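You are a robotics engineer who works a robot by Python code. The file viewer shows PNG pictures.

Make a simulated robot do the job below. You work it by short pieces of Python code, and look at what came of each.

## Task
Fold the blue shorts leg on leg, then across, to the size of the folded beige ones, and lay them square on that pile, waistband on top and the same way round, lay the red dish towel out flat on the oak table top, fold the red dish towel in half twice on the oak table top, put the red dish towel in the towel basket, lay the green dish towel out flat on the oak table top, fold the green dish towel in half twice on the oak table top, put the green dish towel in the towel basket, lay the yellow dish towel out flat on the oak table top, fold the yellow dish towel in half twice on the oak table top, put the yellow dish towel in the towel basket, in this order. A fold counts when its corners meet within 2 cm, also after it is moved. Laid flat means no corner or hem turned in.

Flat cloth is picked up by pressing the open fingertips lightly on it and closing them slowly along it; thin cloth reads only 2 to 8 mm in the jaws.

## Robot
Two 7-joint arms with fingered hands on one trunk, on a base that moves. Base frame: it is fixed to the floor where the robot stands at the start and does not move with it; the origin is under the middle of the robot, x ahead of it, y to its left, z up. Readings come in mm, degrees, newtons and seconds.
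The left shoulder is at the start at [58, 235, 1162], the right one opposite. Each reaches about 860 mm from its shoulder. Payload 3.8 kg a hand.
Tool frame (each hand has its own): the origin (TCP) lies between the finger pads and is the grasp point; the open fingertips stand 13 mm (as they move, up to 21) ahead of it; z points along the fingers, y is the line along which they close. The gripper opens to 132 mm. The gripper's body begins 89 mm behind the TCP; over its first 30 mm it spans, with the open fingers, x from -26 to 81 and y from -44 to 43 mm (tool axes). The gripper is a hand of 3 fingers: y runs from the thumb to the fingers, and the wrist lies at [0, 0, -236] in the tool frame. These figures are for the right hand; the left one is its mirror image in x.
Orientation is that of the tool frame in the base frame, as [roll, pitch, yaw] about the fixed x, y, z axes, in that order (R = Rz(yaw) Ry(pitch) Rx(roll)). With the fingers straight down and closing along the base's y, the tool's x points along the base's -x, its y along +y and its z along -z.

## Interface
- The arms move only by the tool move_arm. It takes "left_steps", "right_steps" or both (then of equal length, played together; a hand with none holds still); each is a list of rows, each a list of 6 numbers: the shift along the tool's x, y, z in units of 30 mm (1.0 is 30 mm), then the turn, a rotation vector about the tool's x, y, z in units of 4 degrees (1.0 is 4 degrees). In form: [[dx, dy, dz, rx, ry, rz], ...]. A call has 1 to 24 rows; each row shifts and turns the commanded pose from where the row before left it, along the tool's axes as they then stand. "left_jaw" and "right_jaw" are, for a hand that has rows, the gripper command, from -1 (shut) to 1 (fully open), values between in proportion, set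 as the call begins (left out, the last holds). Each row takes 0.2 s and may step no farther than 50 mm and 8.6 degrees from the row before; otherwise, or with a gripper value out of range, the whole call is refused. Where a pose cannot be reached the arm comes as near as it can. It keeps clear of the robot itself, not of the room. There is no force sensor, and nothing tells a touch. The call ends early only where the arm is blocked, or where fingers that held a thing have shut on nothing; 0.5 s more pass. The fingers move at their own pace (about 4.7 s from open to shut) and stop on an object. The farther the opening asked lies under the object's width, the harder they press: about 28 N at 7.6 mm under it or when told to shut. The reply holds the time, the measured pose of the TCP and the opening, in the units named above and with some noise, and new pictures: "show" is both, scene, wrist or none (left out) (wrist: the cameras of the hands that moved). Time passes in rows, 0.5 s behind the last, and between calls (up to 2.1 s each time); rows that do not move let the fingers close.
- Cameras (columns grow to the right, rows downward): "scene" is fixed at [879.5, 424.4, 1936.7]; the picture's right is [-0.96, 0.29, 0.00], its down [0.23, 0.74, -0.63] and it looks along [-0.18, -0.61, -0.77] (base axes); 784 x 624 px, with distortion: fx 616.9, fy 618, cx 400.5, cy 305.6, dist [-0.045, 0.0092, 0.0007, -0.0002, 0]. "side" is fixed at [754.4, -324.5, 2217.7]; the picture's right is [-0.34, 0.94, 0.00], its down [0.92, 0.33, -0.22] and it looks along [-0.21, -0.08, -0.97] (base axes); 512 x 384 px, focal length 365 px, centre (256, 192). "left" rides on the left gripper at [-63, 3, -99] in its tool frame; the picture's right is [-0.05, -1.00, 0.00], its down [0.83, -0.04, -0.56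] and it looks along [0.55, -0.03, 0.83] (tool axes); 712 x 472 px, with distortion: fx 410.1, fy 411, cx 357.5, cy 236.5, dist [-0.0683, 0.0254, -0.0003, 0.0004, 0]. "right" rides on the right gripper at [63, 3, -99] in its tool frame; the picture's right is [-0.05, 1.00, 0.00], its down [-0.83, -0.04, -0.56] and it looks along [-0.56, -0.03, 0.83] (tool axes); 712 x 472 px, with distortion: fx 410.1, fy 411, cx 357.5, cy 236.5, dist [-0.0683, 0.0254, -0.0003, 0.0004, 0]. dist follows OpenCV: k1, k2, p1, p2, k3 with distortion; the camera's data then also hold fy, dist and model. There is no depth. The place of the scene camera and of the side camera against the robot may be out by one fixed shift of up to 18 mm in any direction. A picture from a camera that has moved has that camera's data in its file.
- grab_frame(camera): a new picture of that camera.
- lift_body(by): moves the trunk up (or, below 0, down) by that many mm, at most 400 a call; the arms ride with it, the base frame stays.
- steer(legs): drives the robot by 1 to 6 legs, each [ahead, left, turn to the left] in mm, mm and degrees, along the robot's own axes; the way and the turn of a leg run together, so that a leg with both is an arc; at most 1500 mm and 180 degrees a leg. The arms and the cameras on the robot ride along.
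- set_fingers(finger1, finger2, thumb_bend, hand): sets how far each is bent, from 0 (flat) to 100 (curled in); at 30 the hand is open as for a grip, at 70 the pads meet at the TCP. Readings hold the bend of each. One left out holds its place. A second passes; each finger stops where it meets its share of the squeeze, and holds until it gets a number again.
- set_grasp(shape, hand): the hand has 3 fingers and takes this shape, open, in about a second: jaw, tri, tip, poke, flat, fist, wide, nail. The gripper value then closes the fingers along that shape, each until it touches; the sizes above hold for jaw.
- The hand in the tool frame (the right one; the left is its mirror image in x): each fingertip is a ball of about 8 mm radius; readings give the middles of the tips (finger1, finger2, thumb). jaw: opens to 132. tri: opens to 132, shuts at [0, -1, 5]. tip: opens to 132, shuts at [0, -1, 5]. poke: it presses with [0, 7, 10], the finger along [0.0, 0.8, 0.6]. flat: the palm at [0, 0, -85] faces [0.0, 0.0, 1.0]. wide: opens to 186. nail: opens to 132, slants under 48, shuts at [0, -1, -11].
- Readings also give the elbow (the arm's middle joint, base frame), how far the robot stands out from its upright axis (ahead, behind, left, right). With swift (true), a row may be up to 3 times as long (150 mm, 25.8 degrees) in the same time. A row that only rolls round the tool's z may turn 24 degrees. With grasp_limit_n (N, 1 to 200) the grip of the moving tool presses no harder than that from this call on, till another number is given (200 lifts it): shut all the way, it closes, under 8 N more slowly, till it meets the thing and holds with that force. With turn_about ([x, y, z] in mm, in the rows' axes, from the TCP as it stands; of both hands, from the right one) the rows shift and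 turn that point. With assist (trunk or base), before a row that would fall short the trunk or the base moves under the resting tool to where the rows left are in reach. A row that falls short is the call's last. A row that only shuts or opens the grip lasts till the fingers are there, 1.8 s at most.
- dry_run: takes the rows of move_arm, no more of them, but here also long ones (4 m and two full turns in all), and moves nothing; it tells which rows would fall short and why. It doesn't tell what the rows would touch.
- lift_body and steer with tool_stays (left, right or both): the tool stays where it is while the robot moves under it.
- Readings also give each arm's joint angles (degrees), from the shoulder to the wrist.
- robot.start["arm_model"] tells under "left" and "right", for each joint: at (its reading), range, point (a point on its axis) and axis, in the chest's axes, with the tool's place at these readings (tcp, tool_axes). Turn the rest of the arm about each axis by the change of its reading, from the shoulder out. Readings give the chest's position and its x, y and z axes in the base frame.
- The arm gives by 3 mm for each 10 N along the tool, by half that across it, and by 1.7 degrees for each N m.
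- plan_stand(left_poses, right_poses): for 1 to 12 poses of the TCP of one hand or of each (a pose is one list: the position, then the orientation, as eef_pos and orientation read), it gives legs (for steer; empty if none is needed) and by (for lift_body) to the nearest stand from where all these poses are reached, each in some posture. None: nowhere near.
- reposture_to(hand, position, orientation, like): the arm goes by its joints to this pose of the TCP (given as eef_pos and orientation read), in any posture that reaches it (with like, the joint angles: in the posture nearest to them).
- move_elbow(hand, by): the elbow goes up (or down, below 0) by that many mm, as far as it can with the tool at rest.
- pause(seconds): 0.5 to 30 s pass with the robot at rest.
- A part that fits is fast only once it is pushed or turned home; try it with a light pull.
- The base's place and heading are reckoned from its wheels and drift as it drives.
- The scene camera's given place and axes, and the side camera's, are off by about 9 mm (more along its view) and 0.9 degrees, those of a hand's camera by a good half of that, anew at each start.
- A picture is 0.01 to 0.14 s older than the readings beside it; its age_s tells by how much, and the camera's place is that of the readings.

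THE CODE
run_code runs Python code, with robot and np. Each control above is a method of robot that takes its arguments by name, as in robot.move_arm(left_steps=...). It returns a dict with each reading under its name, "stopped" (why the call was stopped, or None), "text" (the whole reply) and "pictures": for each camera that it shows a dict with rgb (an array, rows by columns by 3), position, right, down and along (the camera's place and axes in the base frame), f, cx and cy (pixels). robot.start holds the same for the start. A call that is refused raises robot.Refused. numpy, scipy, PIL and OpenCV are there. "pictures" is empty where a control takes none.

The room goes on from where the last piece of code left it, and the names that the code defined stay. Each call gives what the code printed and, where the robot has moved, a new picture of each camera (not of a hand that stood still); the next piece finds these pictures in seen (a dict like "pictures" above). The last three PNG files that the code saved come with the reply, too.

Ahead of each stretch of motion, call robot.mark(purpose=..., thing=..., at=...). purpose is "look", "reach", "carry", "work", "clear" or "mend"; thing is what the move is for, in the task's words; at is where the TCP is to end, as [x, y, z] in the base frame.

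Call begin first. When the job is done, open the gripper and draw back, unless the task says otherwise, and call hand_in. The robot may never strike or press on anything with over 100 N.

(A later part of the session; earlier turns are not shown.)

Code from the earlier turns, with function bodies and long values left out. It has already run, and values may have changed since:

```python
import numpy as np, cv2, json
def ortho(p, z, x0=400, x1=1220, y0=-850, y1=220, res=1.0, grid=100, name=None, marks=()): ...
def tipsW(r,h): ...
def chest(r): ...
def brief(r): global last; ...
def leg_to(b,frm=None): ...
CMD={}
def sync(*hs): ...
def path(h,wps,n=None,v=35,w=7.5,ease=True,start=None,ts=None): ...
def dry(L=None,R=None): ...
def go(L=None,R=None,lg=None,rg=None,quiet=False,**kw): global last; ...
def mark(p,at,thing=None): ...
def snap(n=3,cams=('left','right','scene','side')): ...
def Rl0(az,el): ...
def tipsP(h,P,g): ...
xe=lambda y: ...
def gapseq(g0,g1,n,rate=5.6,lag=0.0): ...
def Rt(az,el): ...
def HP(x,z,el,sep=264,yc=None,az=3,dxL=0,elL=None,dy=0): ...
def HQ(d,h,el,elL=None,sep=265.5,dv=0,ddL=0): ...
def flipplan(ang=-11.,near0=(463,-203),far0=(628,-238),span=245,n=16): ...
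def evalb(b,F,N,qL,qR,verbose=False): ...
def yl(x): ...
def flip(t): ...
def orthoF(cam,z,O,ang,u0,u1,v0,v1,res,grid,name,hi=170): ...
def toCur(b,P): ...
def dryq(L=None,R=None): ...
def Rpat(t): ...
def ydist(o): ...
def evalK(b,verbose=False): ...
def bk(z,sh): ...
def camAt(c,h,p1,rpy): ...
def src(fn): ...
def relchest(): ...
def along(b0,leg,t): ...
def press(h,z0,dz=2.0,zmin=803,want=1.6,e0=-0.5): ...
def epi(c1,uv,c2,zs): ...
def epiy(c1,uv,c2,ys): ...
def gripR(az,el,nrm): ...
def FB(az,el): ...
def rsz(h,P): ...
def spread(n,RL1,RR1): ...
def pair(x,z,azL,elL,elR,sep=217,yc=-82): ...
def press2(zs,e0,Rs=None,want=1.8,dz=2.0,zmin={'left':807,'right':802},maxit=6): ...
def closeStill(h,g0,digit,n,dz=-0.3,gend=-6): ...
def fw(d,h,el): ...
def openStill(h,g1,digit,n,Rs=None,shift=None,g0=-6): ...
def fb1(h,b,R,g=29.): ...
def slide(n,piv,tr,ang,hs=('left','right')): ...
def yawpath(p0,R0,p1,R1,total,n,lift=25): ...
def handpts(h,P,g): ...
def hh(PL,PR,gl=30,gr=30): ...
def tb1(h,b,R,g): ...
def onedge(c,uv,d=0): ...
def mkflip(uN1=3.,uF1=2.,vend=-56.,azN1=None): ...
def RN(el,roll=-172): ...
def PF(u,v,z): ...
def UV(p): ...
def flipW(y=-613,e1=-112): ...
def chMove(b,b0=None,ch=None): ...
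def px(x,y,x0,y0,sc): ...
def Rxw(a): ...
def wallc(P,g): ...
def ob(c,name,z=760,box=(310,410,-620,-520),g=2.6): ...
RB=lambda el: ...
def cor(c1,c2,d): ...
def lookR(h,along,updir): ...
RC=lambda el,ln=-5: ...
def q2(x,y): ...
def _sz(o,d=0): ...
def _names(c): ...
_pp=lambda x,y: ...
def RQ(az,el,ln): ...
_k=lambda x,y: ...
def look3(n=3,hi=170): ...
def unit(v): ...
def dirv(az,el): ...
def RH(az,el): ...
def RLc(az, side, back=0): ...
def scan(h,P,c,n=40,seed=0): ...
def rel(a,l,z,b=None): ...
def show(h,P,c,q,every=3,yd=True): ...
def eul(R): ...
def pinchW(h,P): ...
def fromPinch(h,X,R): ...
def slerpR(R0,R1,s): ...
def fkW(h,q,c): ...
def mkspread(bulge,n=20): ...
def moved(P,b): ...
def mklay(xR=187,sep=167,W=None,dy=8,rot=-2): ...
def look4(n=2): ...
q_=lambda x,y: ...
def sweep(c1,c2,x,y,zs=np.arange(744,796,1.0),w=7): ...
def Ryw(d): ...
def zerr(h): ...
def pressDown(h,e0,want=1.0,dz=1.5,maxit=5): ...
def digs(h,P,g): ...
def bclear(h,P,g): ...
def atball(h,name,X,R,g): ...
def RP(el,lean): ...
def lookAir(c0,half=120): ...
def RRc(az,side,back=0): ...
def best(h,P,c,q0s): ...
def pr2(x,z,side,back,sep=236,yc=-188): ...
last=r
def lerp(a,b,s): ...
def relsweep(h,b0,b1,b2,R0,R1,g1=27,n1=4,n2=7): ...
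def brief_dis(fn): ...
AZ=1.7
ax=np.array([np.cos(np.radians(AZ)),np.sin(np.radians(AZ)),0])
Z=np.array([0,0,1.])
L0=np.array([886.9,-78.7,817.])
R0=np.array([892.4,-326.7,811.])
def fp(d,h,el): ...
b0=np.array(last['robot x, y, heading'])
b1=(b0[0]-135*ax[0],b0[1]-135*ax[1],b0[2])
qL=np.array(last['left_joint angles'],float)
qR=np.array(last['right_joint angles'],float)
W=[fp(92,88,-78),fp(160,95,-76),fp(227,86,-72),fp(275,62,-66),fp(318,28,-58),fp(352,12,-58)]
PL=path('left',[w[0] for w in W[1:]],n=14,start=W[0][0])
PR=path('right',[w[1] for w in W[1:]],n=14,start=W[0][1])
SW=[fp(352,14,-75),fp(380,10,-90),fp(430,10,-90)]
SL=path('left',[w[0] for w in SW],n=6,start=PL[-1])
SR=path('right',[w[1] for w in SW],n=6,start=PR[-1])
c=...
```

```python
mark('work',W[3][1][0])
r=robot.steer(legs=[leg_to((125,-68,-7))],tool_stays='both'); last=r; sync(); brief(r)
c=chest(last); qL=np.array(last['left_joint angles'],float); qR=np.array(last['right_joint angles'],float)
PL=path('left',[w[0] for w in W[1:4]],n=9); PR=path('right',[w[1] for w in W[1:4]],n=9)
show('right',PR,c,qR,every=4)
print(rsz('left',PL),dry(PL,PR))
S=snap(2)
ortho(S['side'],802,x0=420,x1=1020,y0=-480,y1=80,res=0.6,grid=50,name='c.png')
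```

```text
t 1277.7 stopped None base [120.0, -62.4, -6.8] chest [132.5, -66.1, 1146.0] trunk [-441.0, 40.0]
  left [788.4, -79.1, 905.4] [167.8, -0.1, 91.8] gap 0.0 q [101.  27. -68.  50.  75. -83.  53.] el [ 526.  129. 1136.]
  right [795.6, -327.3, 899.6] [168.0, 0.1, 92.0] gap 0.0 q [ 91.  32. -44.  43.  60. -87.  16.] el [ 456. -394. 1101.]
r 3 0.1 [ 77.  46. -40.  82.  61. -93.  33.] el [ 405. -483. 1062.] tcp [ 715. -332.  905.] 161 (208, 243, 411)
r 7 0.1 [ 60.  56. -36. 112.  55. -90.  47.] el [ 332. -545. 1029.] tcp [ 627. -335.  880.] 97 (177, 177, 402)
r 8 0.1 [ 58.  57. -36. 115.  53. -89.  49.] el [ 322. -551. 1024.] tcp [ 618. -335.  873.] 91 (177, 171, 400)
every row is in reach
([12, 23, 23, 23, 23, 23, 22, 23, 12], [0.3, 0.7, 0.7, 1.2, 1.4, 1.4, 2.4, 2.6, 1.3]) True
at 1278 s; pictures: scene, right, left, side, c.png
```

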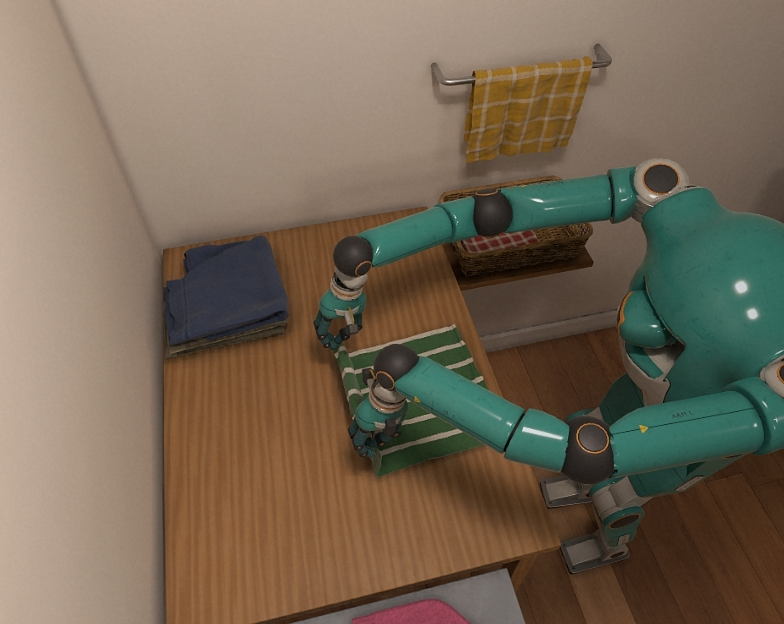

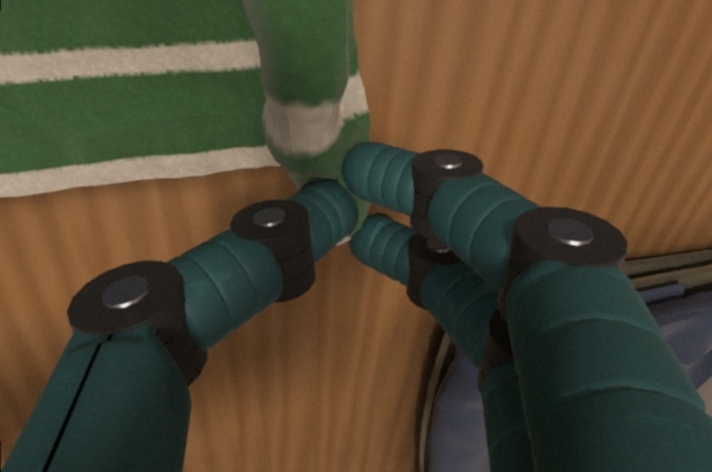

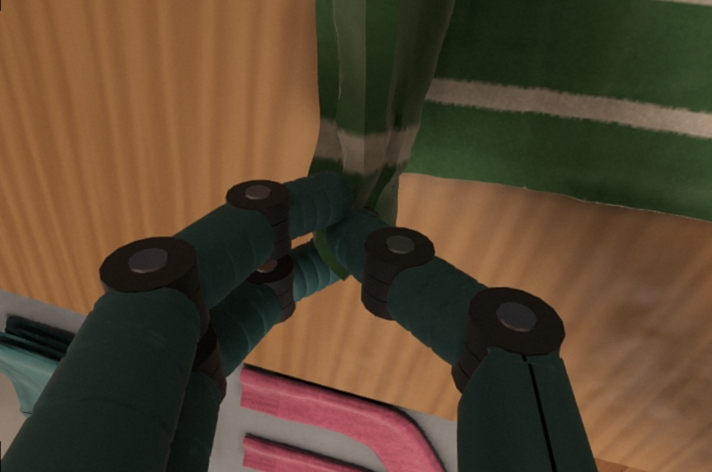

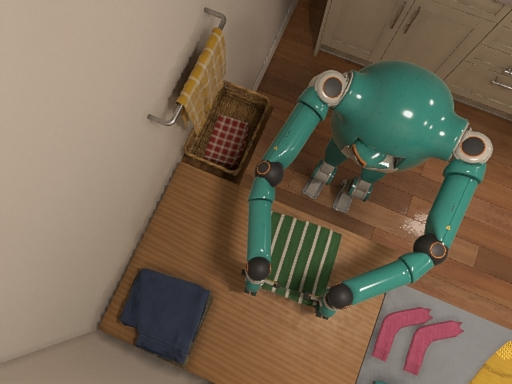

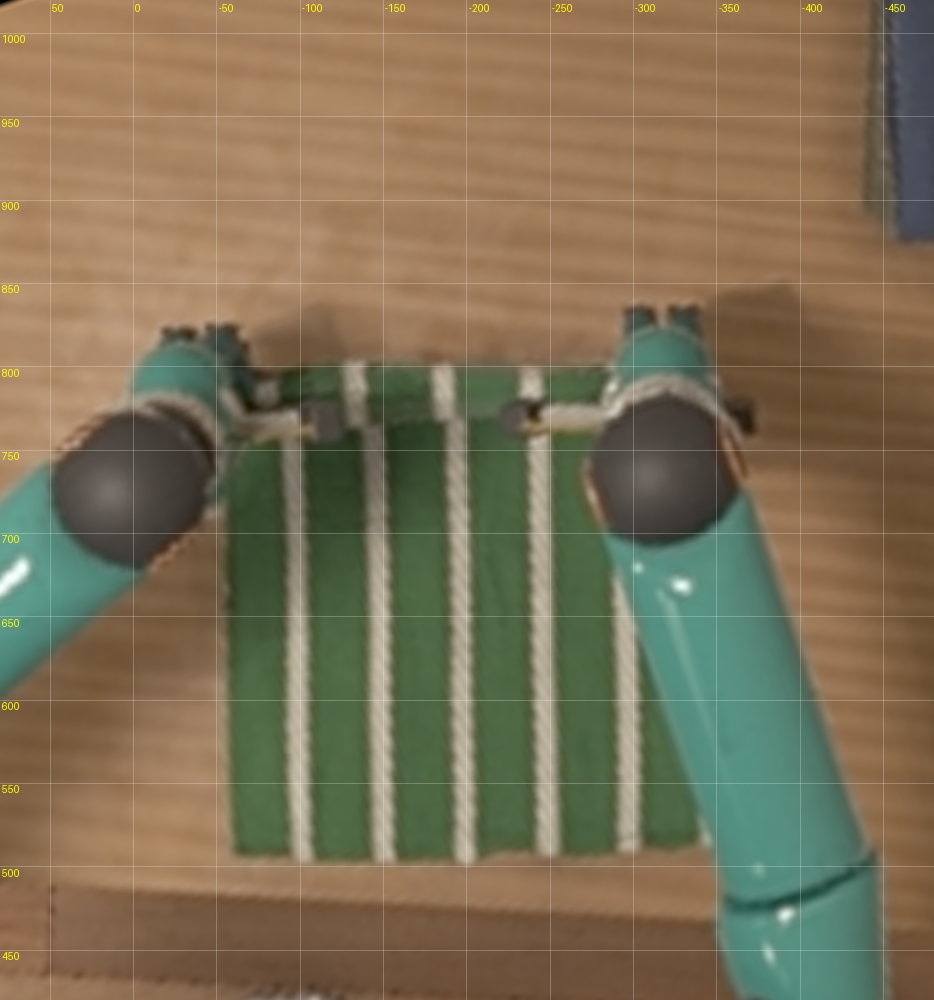

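```python
go(PL,PR)
S=snap(4)
ortho(S['left'],802,x0=470,x1=730,y0=-200,y1=0,res=0.25,grid=20,name='a.png')
ortho(S['right'],802,x0=470,x1=730,y0=-420,y1=-220,res=0.25,grid=20,name='b.png')
ortho(S['side'],802,x0=450,x1=800,y0=-400,y1=0,res=0.4,grid=50,name='c.png')
```

```text
t 1280.0 stopped None base [119.9, -62.4, -6.8] chest [132.5, -66.1, 1146.3] trunk [-441.0, 40.0]
  left [611.6, -87.1, 879.8] [156.0, 0.0, 91.6] gap 0.0 q [ 92.  39. -73. 110.  58. -92.  98.] el [ 522.  209. 1109.]
  right [617.2, -334.5, 873.3] [156.0, -0.1, 91.5] gap 0.0 q [ 58.  57. -36. 115.  53. -89.  49.] el [ 322. -550. 1024.]
  err left [-0.4 -0.2  0.8] [ 0.  -0.  -0.1] gap 0.0 tipz [876.4 875.6 873.9]
  err right [-0.3  0.4  0.3] [ 0.1  0.  -0.2] gap 0.0 tipz [870.8 870.6 867.3]
at 1280 s; pictures: scene, right, left, side, a.png, b.png, c.png
```

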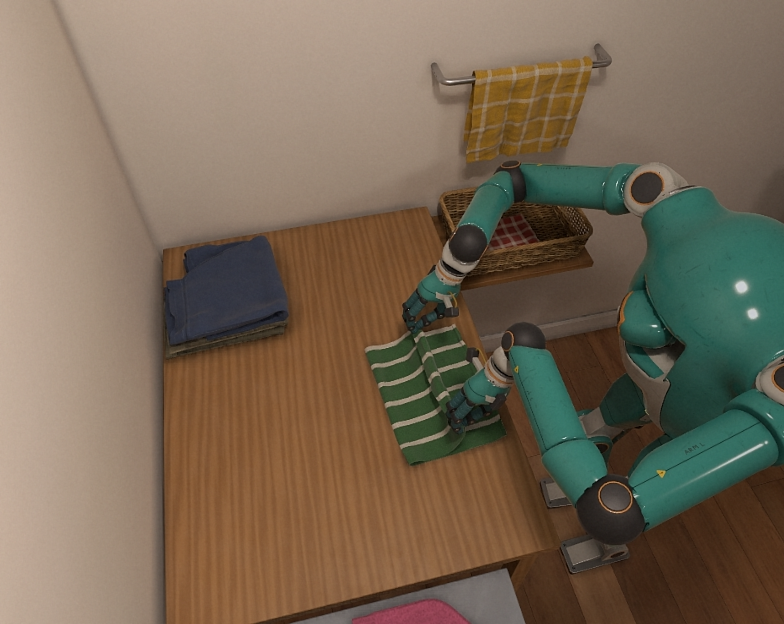

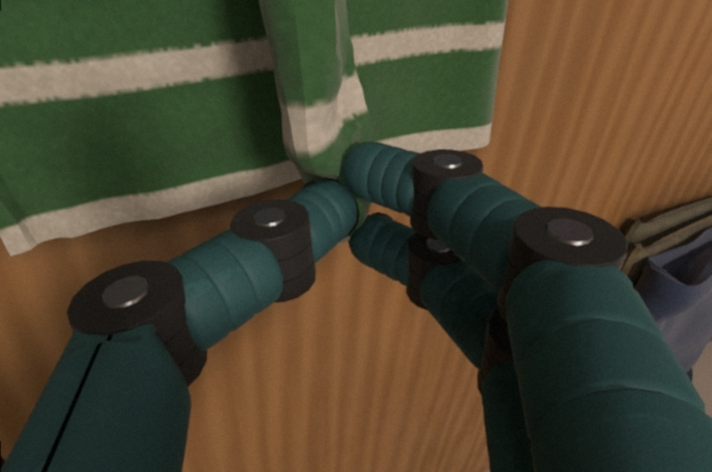

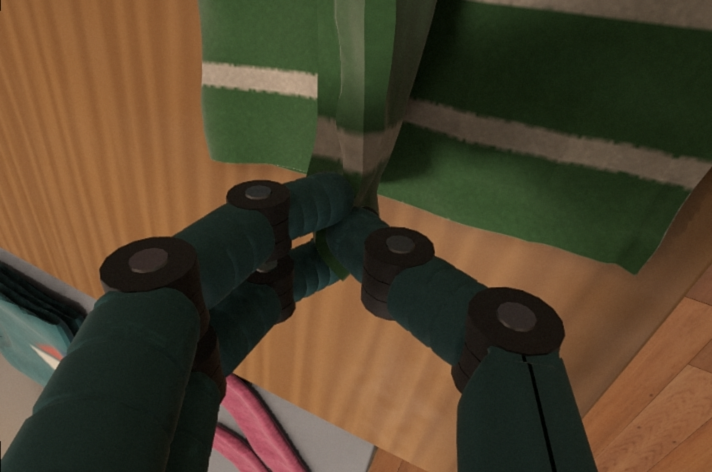

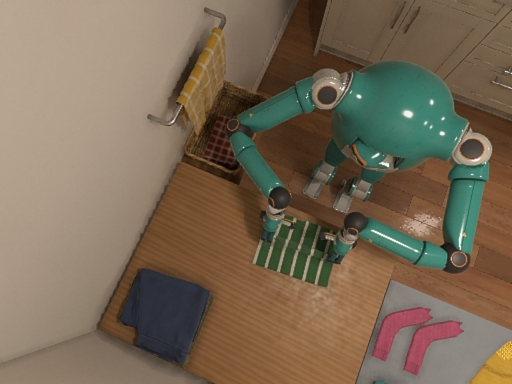

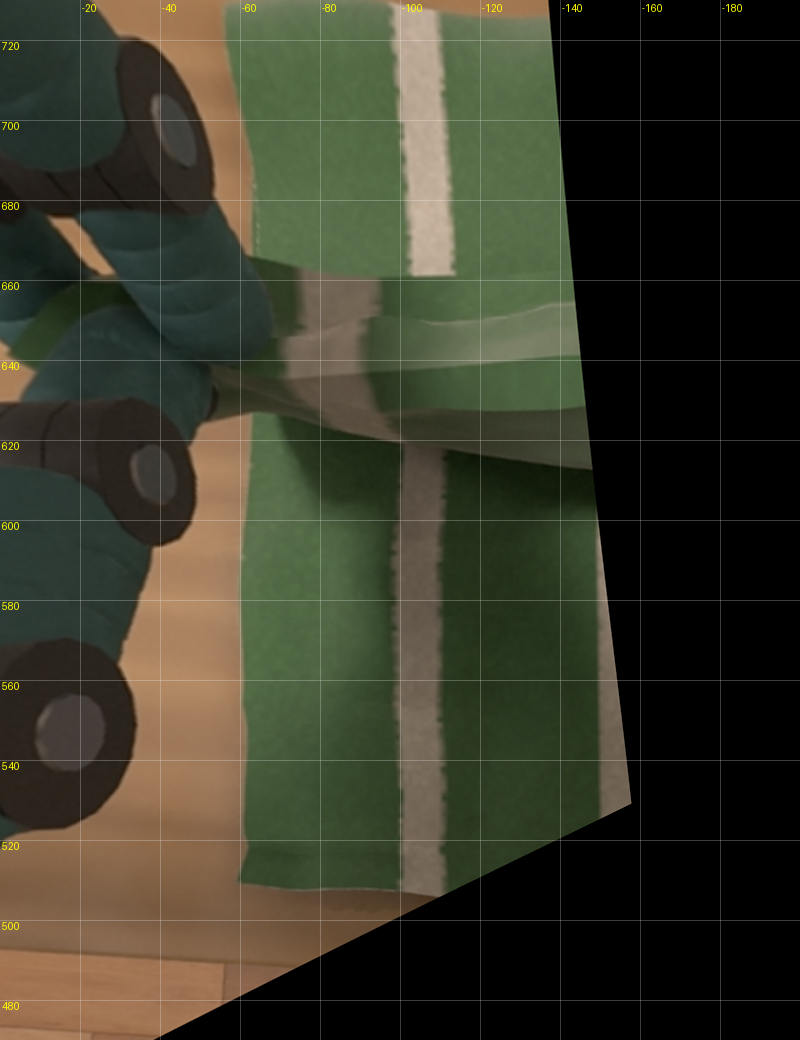

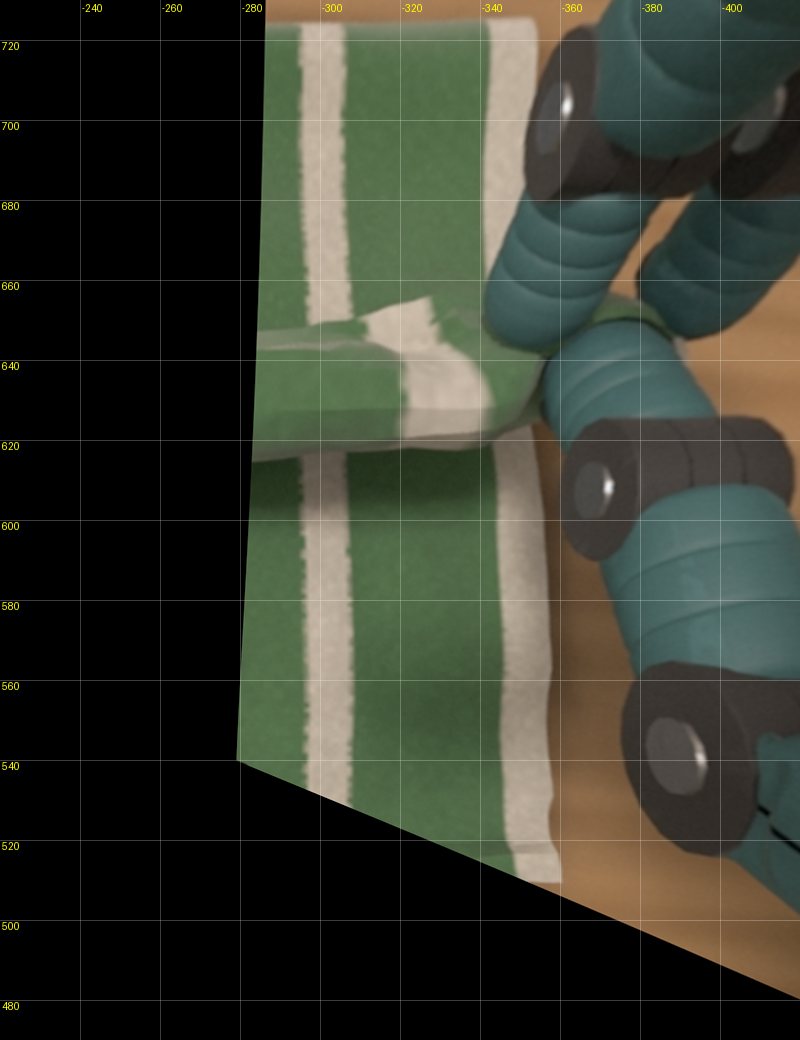

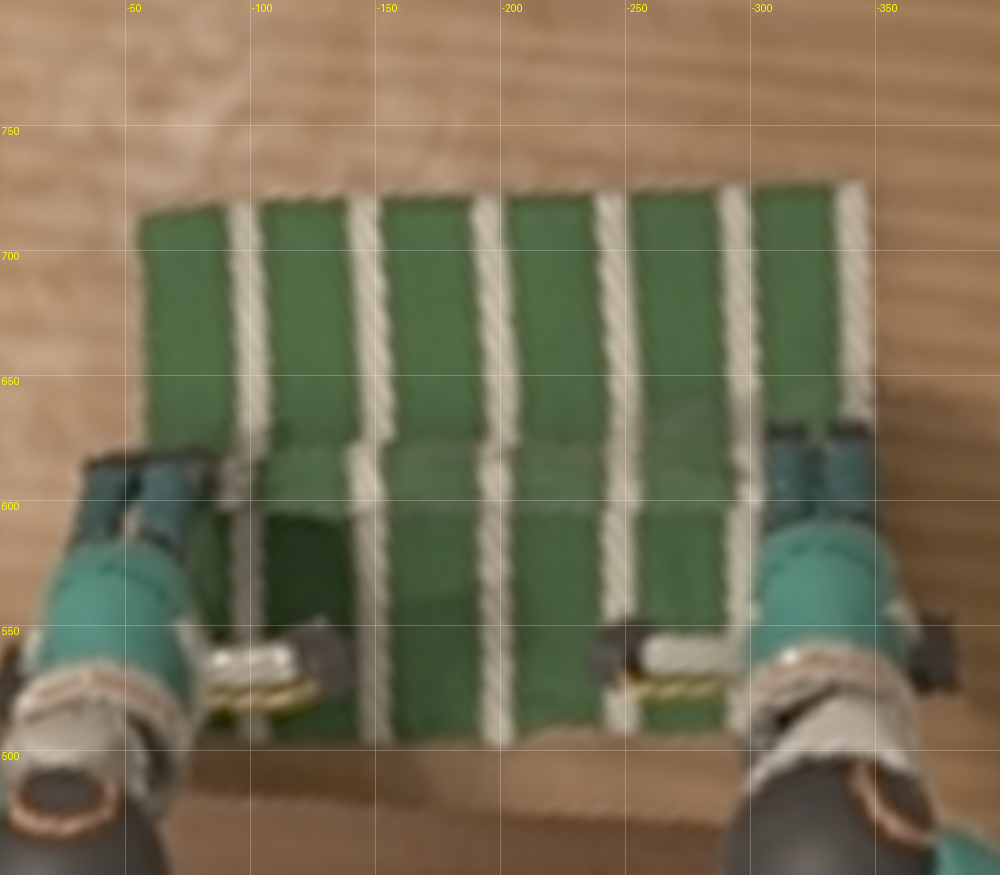

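```python
AZ=1.2
RLf=Rl0(AZ,-58); RRf=Rt(AZ,-58)
PL=path('left',[(np.array([571,-82.5,843.]),RLf),(np.array([552,-82.5,832.]),RLf)],n=6)
PR=path('right',[(np.array([571,-335,838.]),RRf),(np.array([549,-335.5,827.]),RRf)],n=6)
mark('work',PR[-1][0])
go(PL,PR)
S=snap(4)
ortho(S['left'],808,x0=470,x1=730,y0=-200,y1=0,res=0.25,grid=20,name='a.png')
ortho(S['right'],803,x0=470,x1=730,y0=-420,y1=-220,res=0.25,grid=20,name='b.png')
ortho(S['side'],805,x0=450,x1=800,y0=-400,y1=0,res=0.4,grid=50,name='c.png')
```

```text
t 1281.6 stopped None base [119.9, -62.4, -6.8] chest [132.8, -66.1, 1145.6] trunk [-441.0, 40.0]
  left [551.5, -82.6, 832.4] [148.0, 0.0, 91.1] gap 0.0 q [ 87.  35. -82. 122.  42. -98. 113.] el [ 516.  198. 1069.]
  right [548.0, -335.3, 827.2] [147.9, 0.0, 91.0] gap 0.0 q [ 41.  62. -37. 132.  36. -81.  58.] el [ 248. -578.  997.]
  err left [-0.5 -0.1  0.4] [ 0.   0.  -0.1] gap 0.0 tipz [829.8 829.  826.2]
  err right [-1.   0.2  0.2] [ 0.  -0.1 -0.2] gap 0.0 tipz [825.8 825.7 820.5]
at 1282 s; pictures: scene, right, left, side, a.png, b.png, c.png
```

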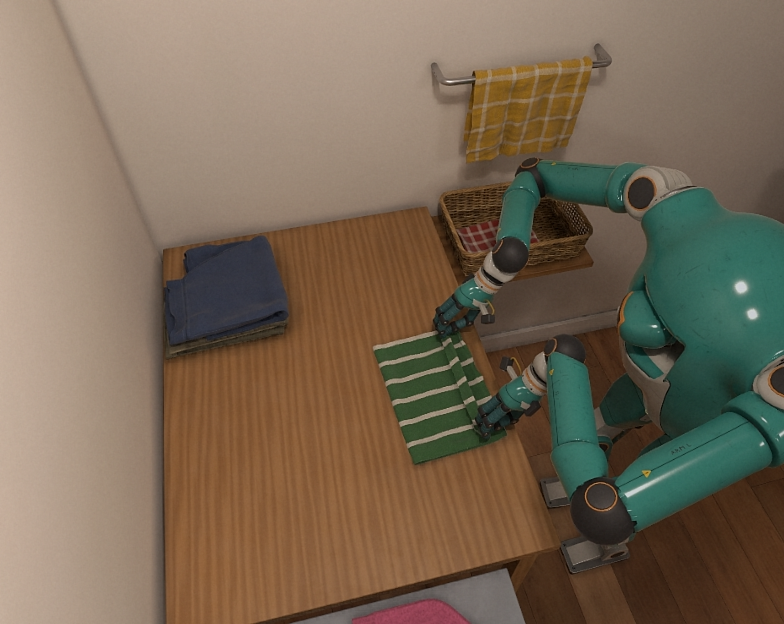

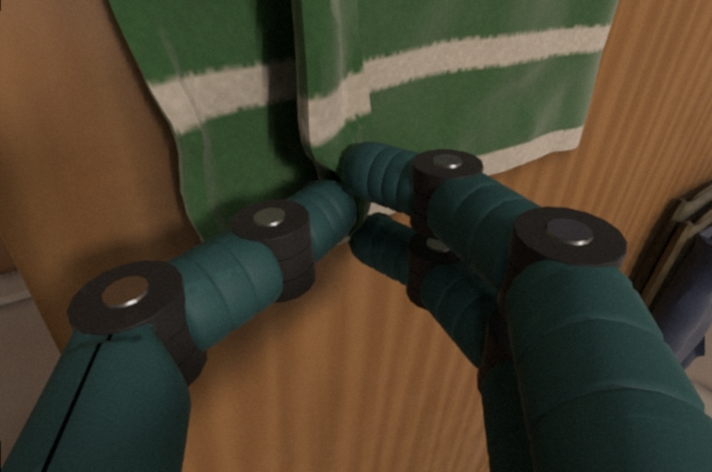

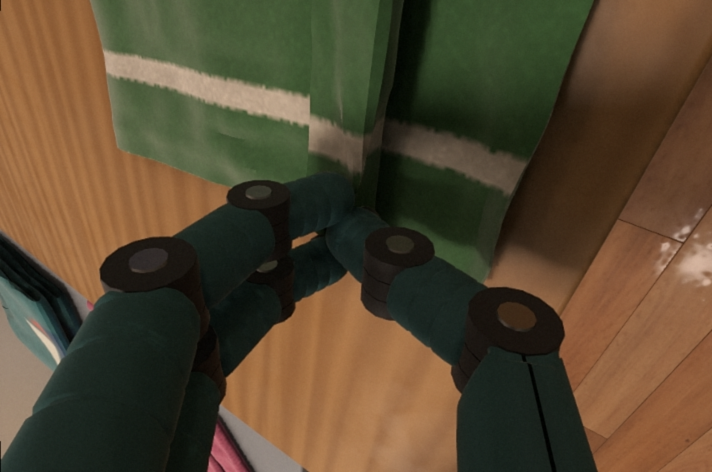

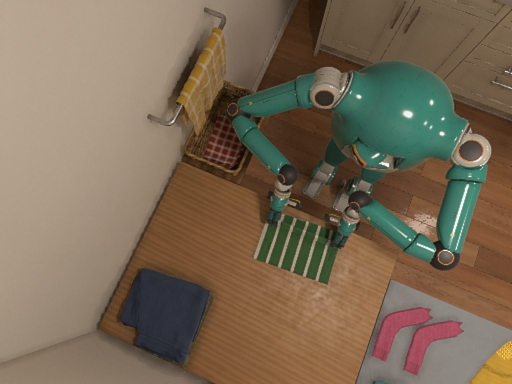

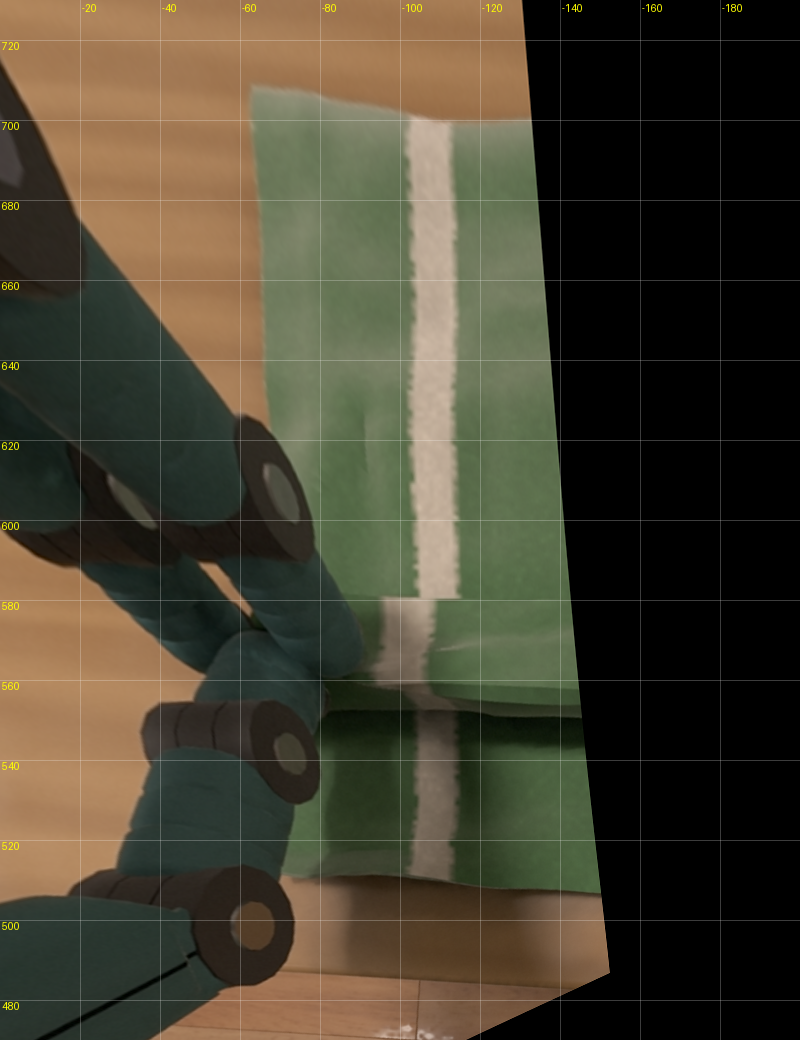

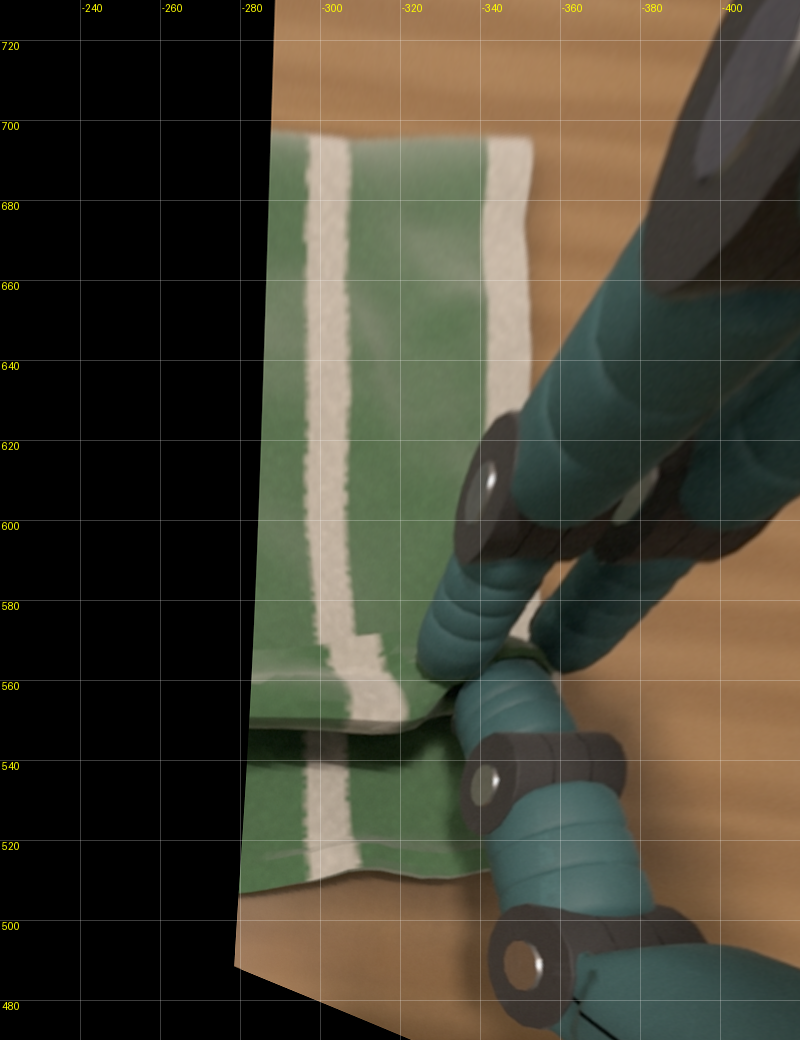

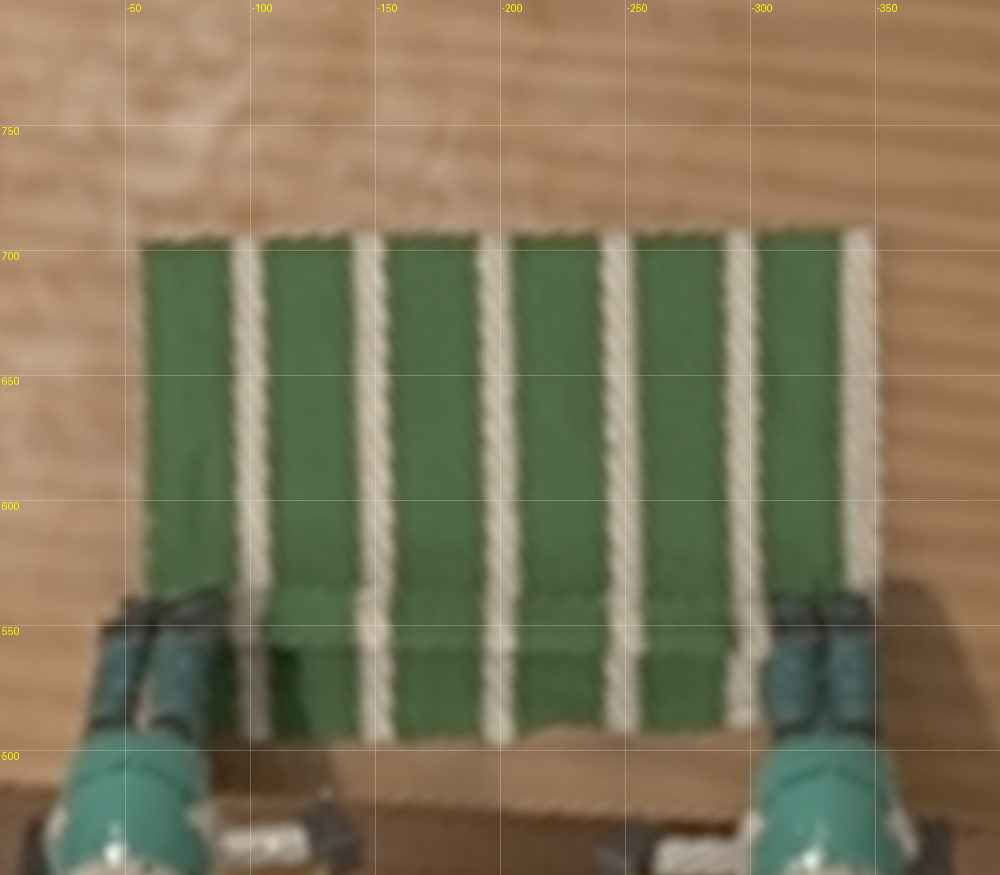

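```python
PL=path('left',[(np.array([546,-82.5,825.]),RLf)],n=3)
PR=path('right',[(np.array([545,-335.5,821.]),RRf)],n=3)
go(PL,PR,quiet=True)
n=9
RsL=[Rl0(AZ,-58-12*min(1,(i+1)/7)) for i in range(n)]; RsR=[Rt(AZ,-58-12*min(1,(i+1)/7)) for i in range(n)]
PL=openStill('left',38,'thumb',n,Rs=RsL); PR=openStill('right',38,'thumb',n,Rs=RsR)
gs=gapseq(-6,38,n,lag=0.3)
print([tipsP('left',p,g)[:,[0,2]].round(0).tolist() for p,g in zip(PL,gs)][::4])
print([tipsP('right',p,g)[:,[0,2]].round(0).tolist() for p,g in zip(PR,gs)][::4])
go(PL,PR,lg=38,rg=38)
print(tipsW(last,'left'),tipsW(last,'right'))
```

```text
err left [-0.2 -0.2  0.9] [ 0.1  0.  -0. ] gap 0.0 tipz [823.3 822.5 819.7]
  err right [-0.5  0.7  0.1] [-0.   0.  -0.2] gap 0.0 tipz [819.7 819.6 814.4]
[[[556.0, 825.0], [556.0, 825.0], [543.0, 818.0]], [[578.0, 833.0], [577.0, 833.0], [543.0, 818.0]], [[595.0, 837.0], [595.0, 837.0], [543.0, 818.0]]]
[[[555.0, 821.0], [555.0, 821.0], [542.0, 814.0]], [[576.0, 829.0], [577.0, 829.0], [542.0, 814.0]], [[594.0, 833.0], [594.0, 833.0], [542.0, 814.0]]]
t 1284.6 stopped None base [119.9, -62.4, -6.8] chest [132.6, -66.1, 1146.3] trunk [-441.0, 40.0]
  left [567.7, -81.8, 831.6] [160.1, 0.0, 91.1] gap 38.2 q [ 88.  38. -77. 114.  56. -91. 103.] el [ 516.  213. 1080.]
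  right [566.4, -334.9, 828.0] [160.1, -0.3, 91.3] gap 38.6 q [ 51.  58. -37. 121.  52. -88.  52.] el [ 292. -561. 1005.]
  err left [-0.3  0.2 -0.4] [-0.   0.1 -0.1] gap 38.2 tipz [836.2 835.8 818.2]
  err right [-0.6  0.1  0. ] [0.3 0.1 0.1] gap 38.6 tipz [833.6 832.2 814.3]
[[594.9 -94.  836.2]
 [595.7 -68.1 835.8]
 [542.8 -82.1 818.2]] [[ 593.2 -322.   833.6]
 [ 593.7 -345.8  832.2]
 [ 541.5 -335.4  814.3]]
at 1285 s; pictures: scene, right, left, side
```

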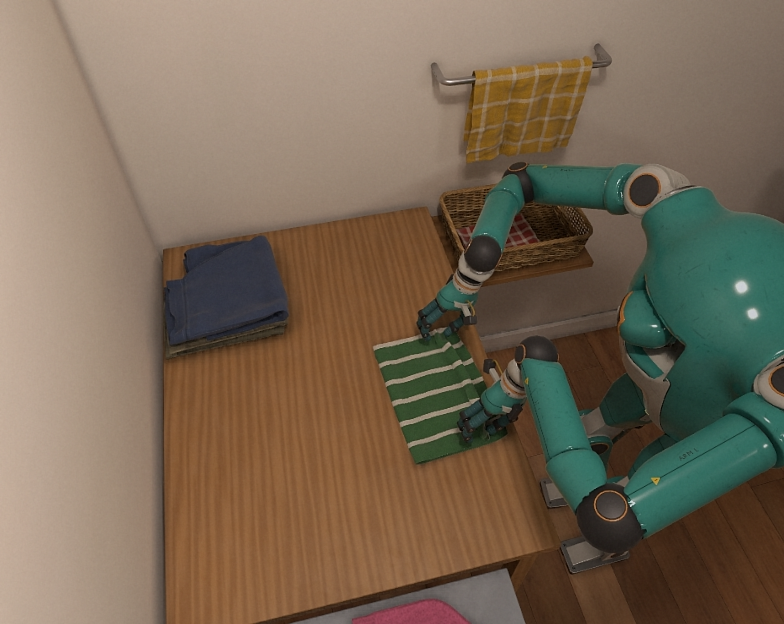

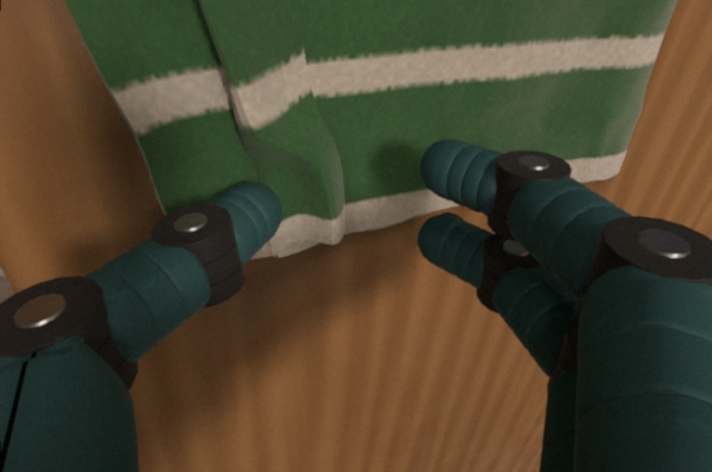

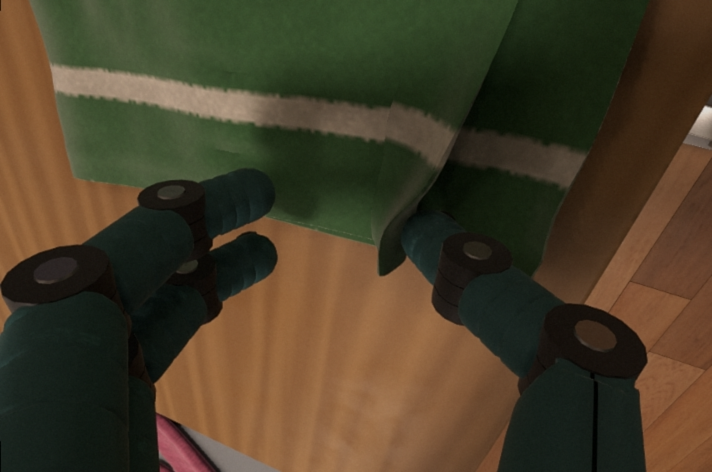

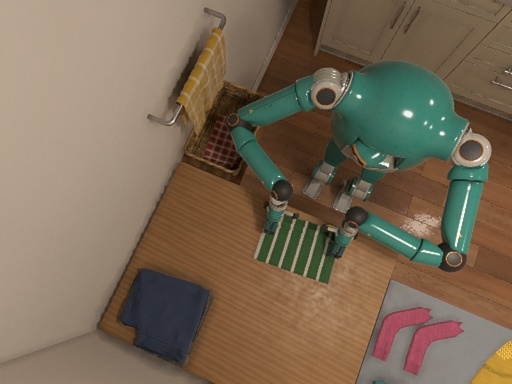

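```python
RLs=Rl0(AZ,-90); RRs=Rt(AZ,-90)
def strokeP(h,R,x0,x1,y,z,g=38):
    return path(h,[fb1(h,[x0,y,z],R,g)],n=4)+path(h,[fb1(h,[x1,y,z],R,g)],n=10,start=fb1(h,[x0,y,z],R,g))
PL=strokeP('left',RLs,592,516,-82,816.5); PR=strokeP('right',RRs,591,515,-335,812)
print(rsz('left',PL))
print([tipsP('left',p,38)[:,[0,2]].round(1).tolist() for p in PL[:5]])
if dry(PL,PR):
    go(PL,PR)
    S=snap(4)
    ortho(S['left'],807,x0=470,x1=670,y0=-200,y1=0,res=0.25,grid=20,name='a.png')
    ortho(S['right'],803,x0=470,x1=670,y0=-420,y1=-220,res=0.25,grid=20,name='b.png')
    ortho(S['side'],805,x0=450,x1=800,y0=-400,y1=0,res=0.4,grid=50,name='c.png')
```

```text
([2, 4, 4, 2, 4, 8, 8, 8, 8, 8, 8, 8, 8, 4], [3.3, 6.7, 6.7, 3.3, 0.0, 0.0, 0.0, 0.0, 0.0, 0.0, 0.0, 0.0, 0.0, 0.0])
[[[594.7, 833.2], [594.2, 833.2], [542.1, 818.0]], [[593.8, 826.4], [593.3, 826.4], [539.8, 817.4]], [[592.5, 819.7], [592.0, 819.7], [537.8, 816.9]], [[591.7, 816.3], [591.2, 816.3], [537.0, 816.7]], [[587.5, 816.3], [587.0, 816.3], [532.7, 816.7]]]
every row is in reach
t 1287.8 stopped None base [119.9, -62.4, -6.8] chest [132.9, -66.1, 1145.7] trunk [-441.0, 40.0]
  left [488.9, -82.6, 820.9] [179.8, 0.0, 91.1] gap 38.6 q [ 84.  37. -72. 114.  74. -90. 101.] el [ 512.  215. 1063.]
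  right [487.9, -335.6, 817.0] [179.9, -0.1, 91.3] gap 38.6 q [  52.   59.  -38.  121.   68. -100.   54.] el [ 296. -562. 1012.]
  err left [ 0.2 -0.  -0.2] [ 0.  -0.2 -0.1] gap 38.6 tipz [816.2 815.3 816.7]
  err right [ 0.2 -0.   0.4] [ 0.1 -0.1  0.1] gap 38.6 tipz [813.1 811.8 812.6]
at 1288 s; pictures: scene, right, left, side, a.png, b.png, c.png
```

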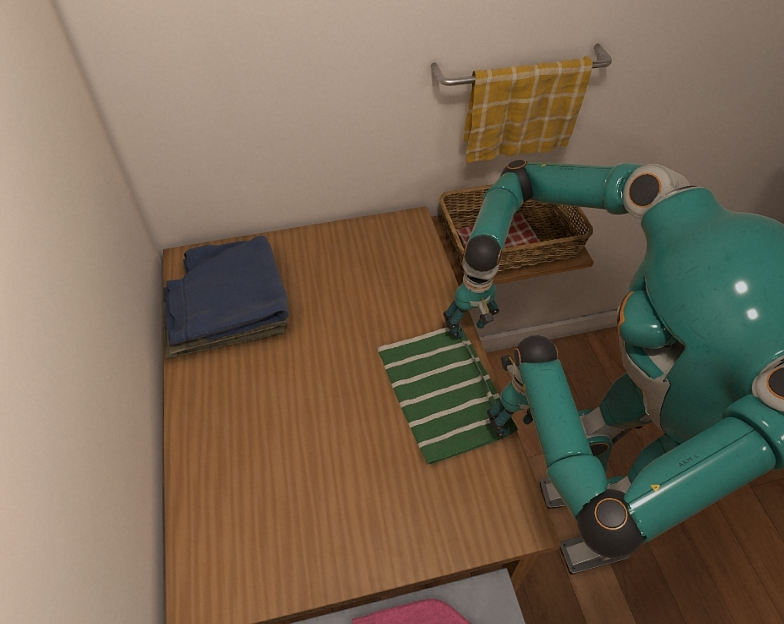

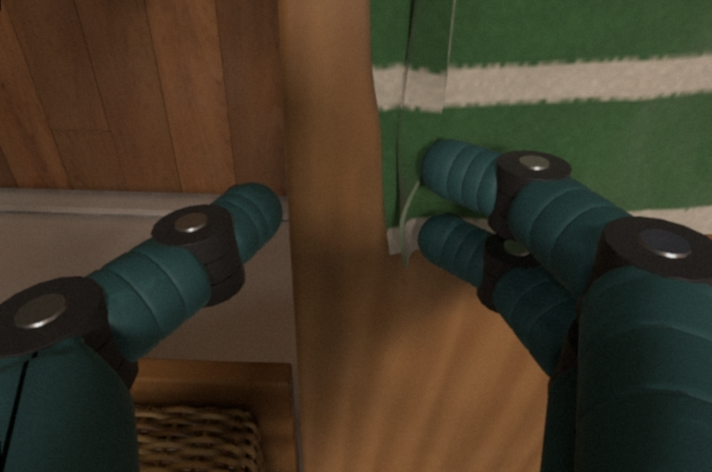

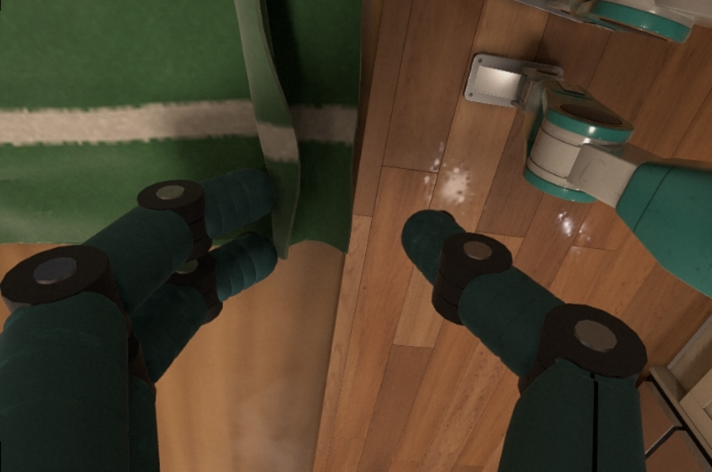

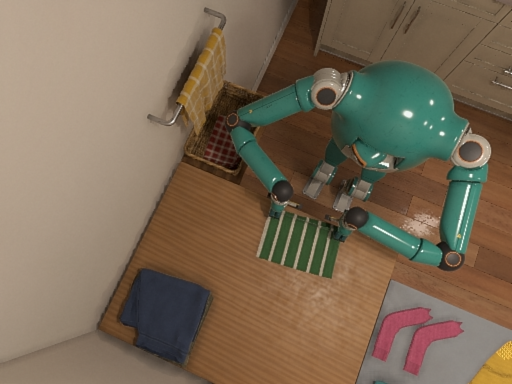

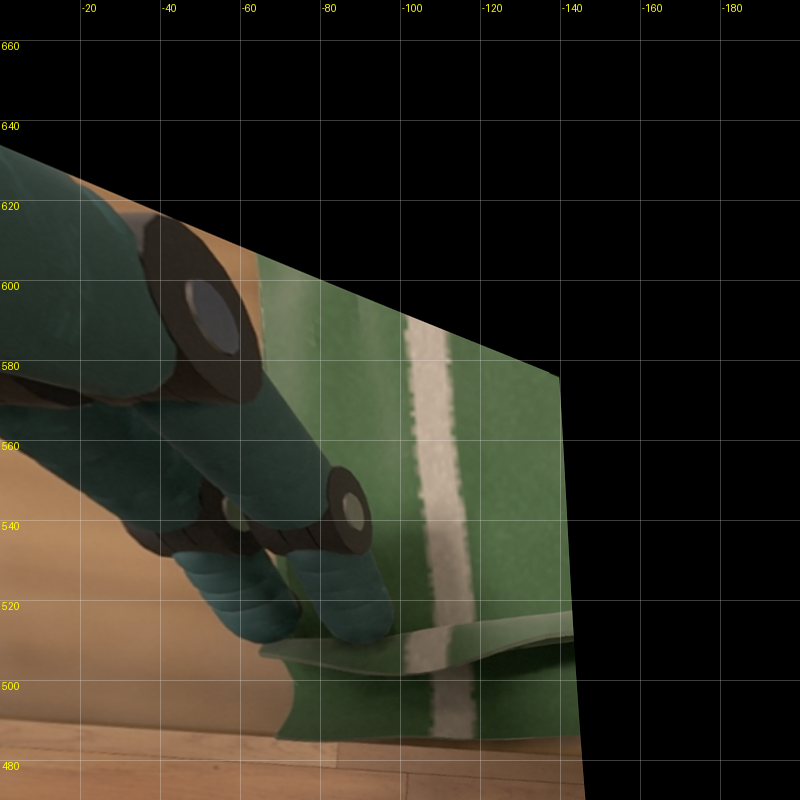

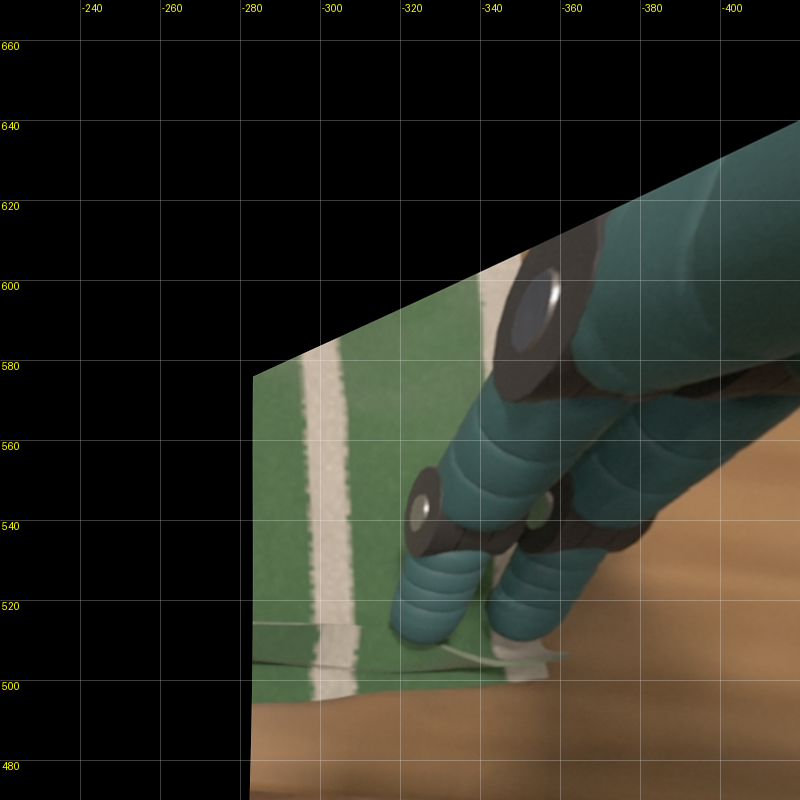

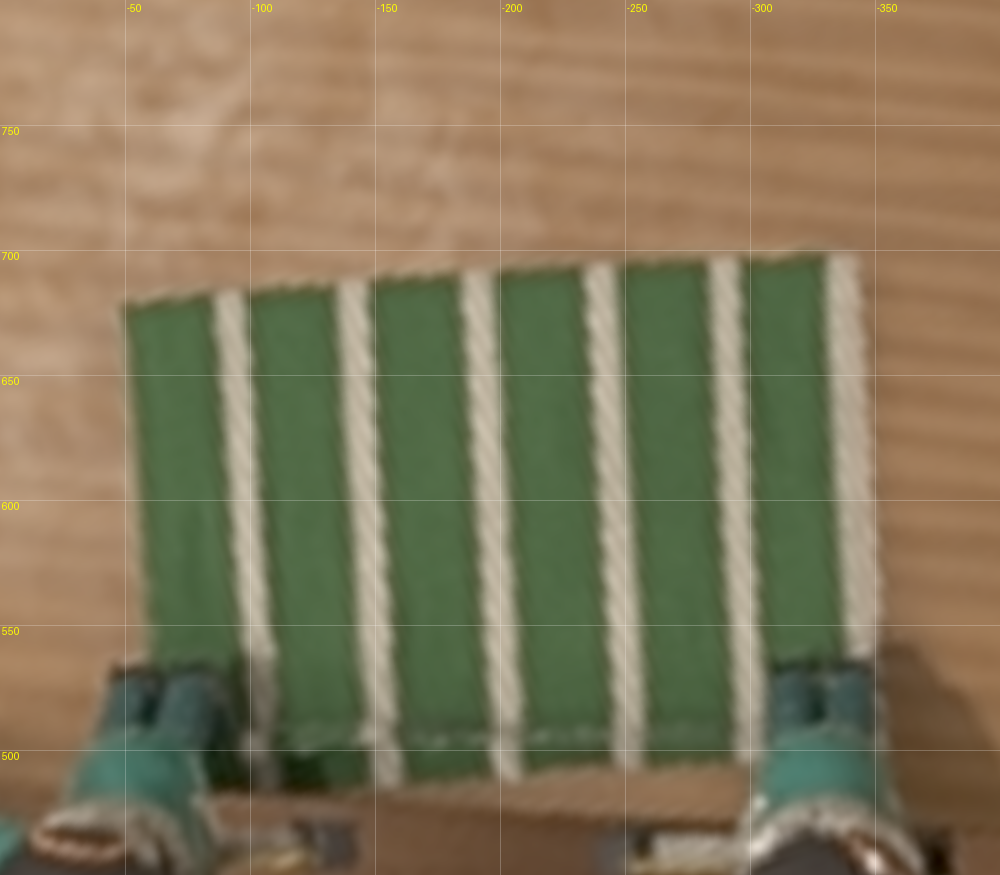

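```python
AZ=4
def pinApproach(h,Rf,b0,y,zc,x1=543):
    gs=gapseq(38,1,13,lag=0.3)
    pts=[lerp(b0,[530,(b0[1]+y)/2,zc+26],s) for s in (0.25,0.65,1.0)]+[lerp([530,(b0[1]+y)/2,zc+26],[x1,y,zc+27],s) for s in (0.2,0.4,0.6,0.8,1.0)]+[lerp([x1,y,zc+27],[x1,y,zc+3],s) for s in (0.15,0.4,0.65,0.88,1.0)]
    return [fb1(h,p,slerpR(CMD[h][1],Rf,min(1,(i+1)/6)),g) for i,(p,g) in enumerate(zip(pts,gs))]
RLp=Rl0(AZ,-94); RRp=Rt(AZ,-94)
PL=pinApproach('left',RLp,[516,-82,816.5],-100,813); PR=pinApproach('right',RRp,[515,-335,812],-318,809)
print(rsz('left',PL))
if dry(PL,PR):
    mark('mend',PR[-1][0])
    go(PL,PR,lg=1,rg=1)
    print(tipsW(last,'left'),tipsW(last,'right'))
```

```text
([8, 13, 12, 6, 6, 6, 5, 3, 4, 6, 6, 6, 3], [0.8, 0.8, 0.8, 0.8, 0.8, 0.8, 0.0, 0.0, 0.0, 0.0, 0.0, 0.0, 0.0])
every row is in reach
t 1290.9 stopped None base [119.9, -62.4, -6.8] chest [132.4, -66.0, 1146.4] trunk [-441.0, 40.0]
  left [534.7, -100.5, 821.1] [-176.0, -0.1, 93.8] gap 0.0 q [ 86.  34. -71.  99.  79. -89.  92.] el [ 515.  197. 1069.]
  right [534.2, -318.5, 817.5] [-176.3, 0.0, 94.0] gap 0.0 q [ 64.  55. -48. 107.  73. -98.  49.] el [ 346. -536. 1035.]
  err left [ 0.1  0.1 -0.1] [ 0.1  0.  -0.2] gap 0.0 tipz [816.  815.7 819. ]
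  err right [-0.4  0.1  0.3] [ 0.  -0.3  0. ] gap 0.0 tipz [812.3 812.3 815.5]
[[ 540.3 -111.5  816. ]
 [ 537.   -88.6  815.7]
 [ 529.4 -101.   819. ]] [[ 537.8 -306.   812.3]
 [ 539.7 -330.3  812.3]
 [ 530.6 -318.3  815.5]]
at 1291 s; pictures: scene, right, left, side
```

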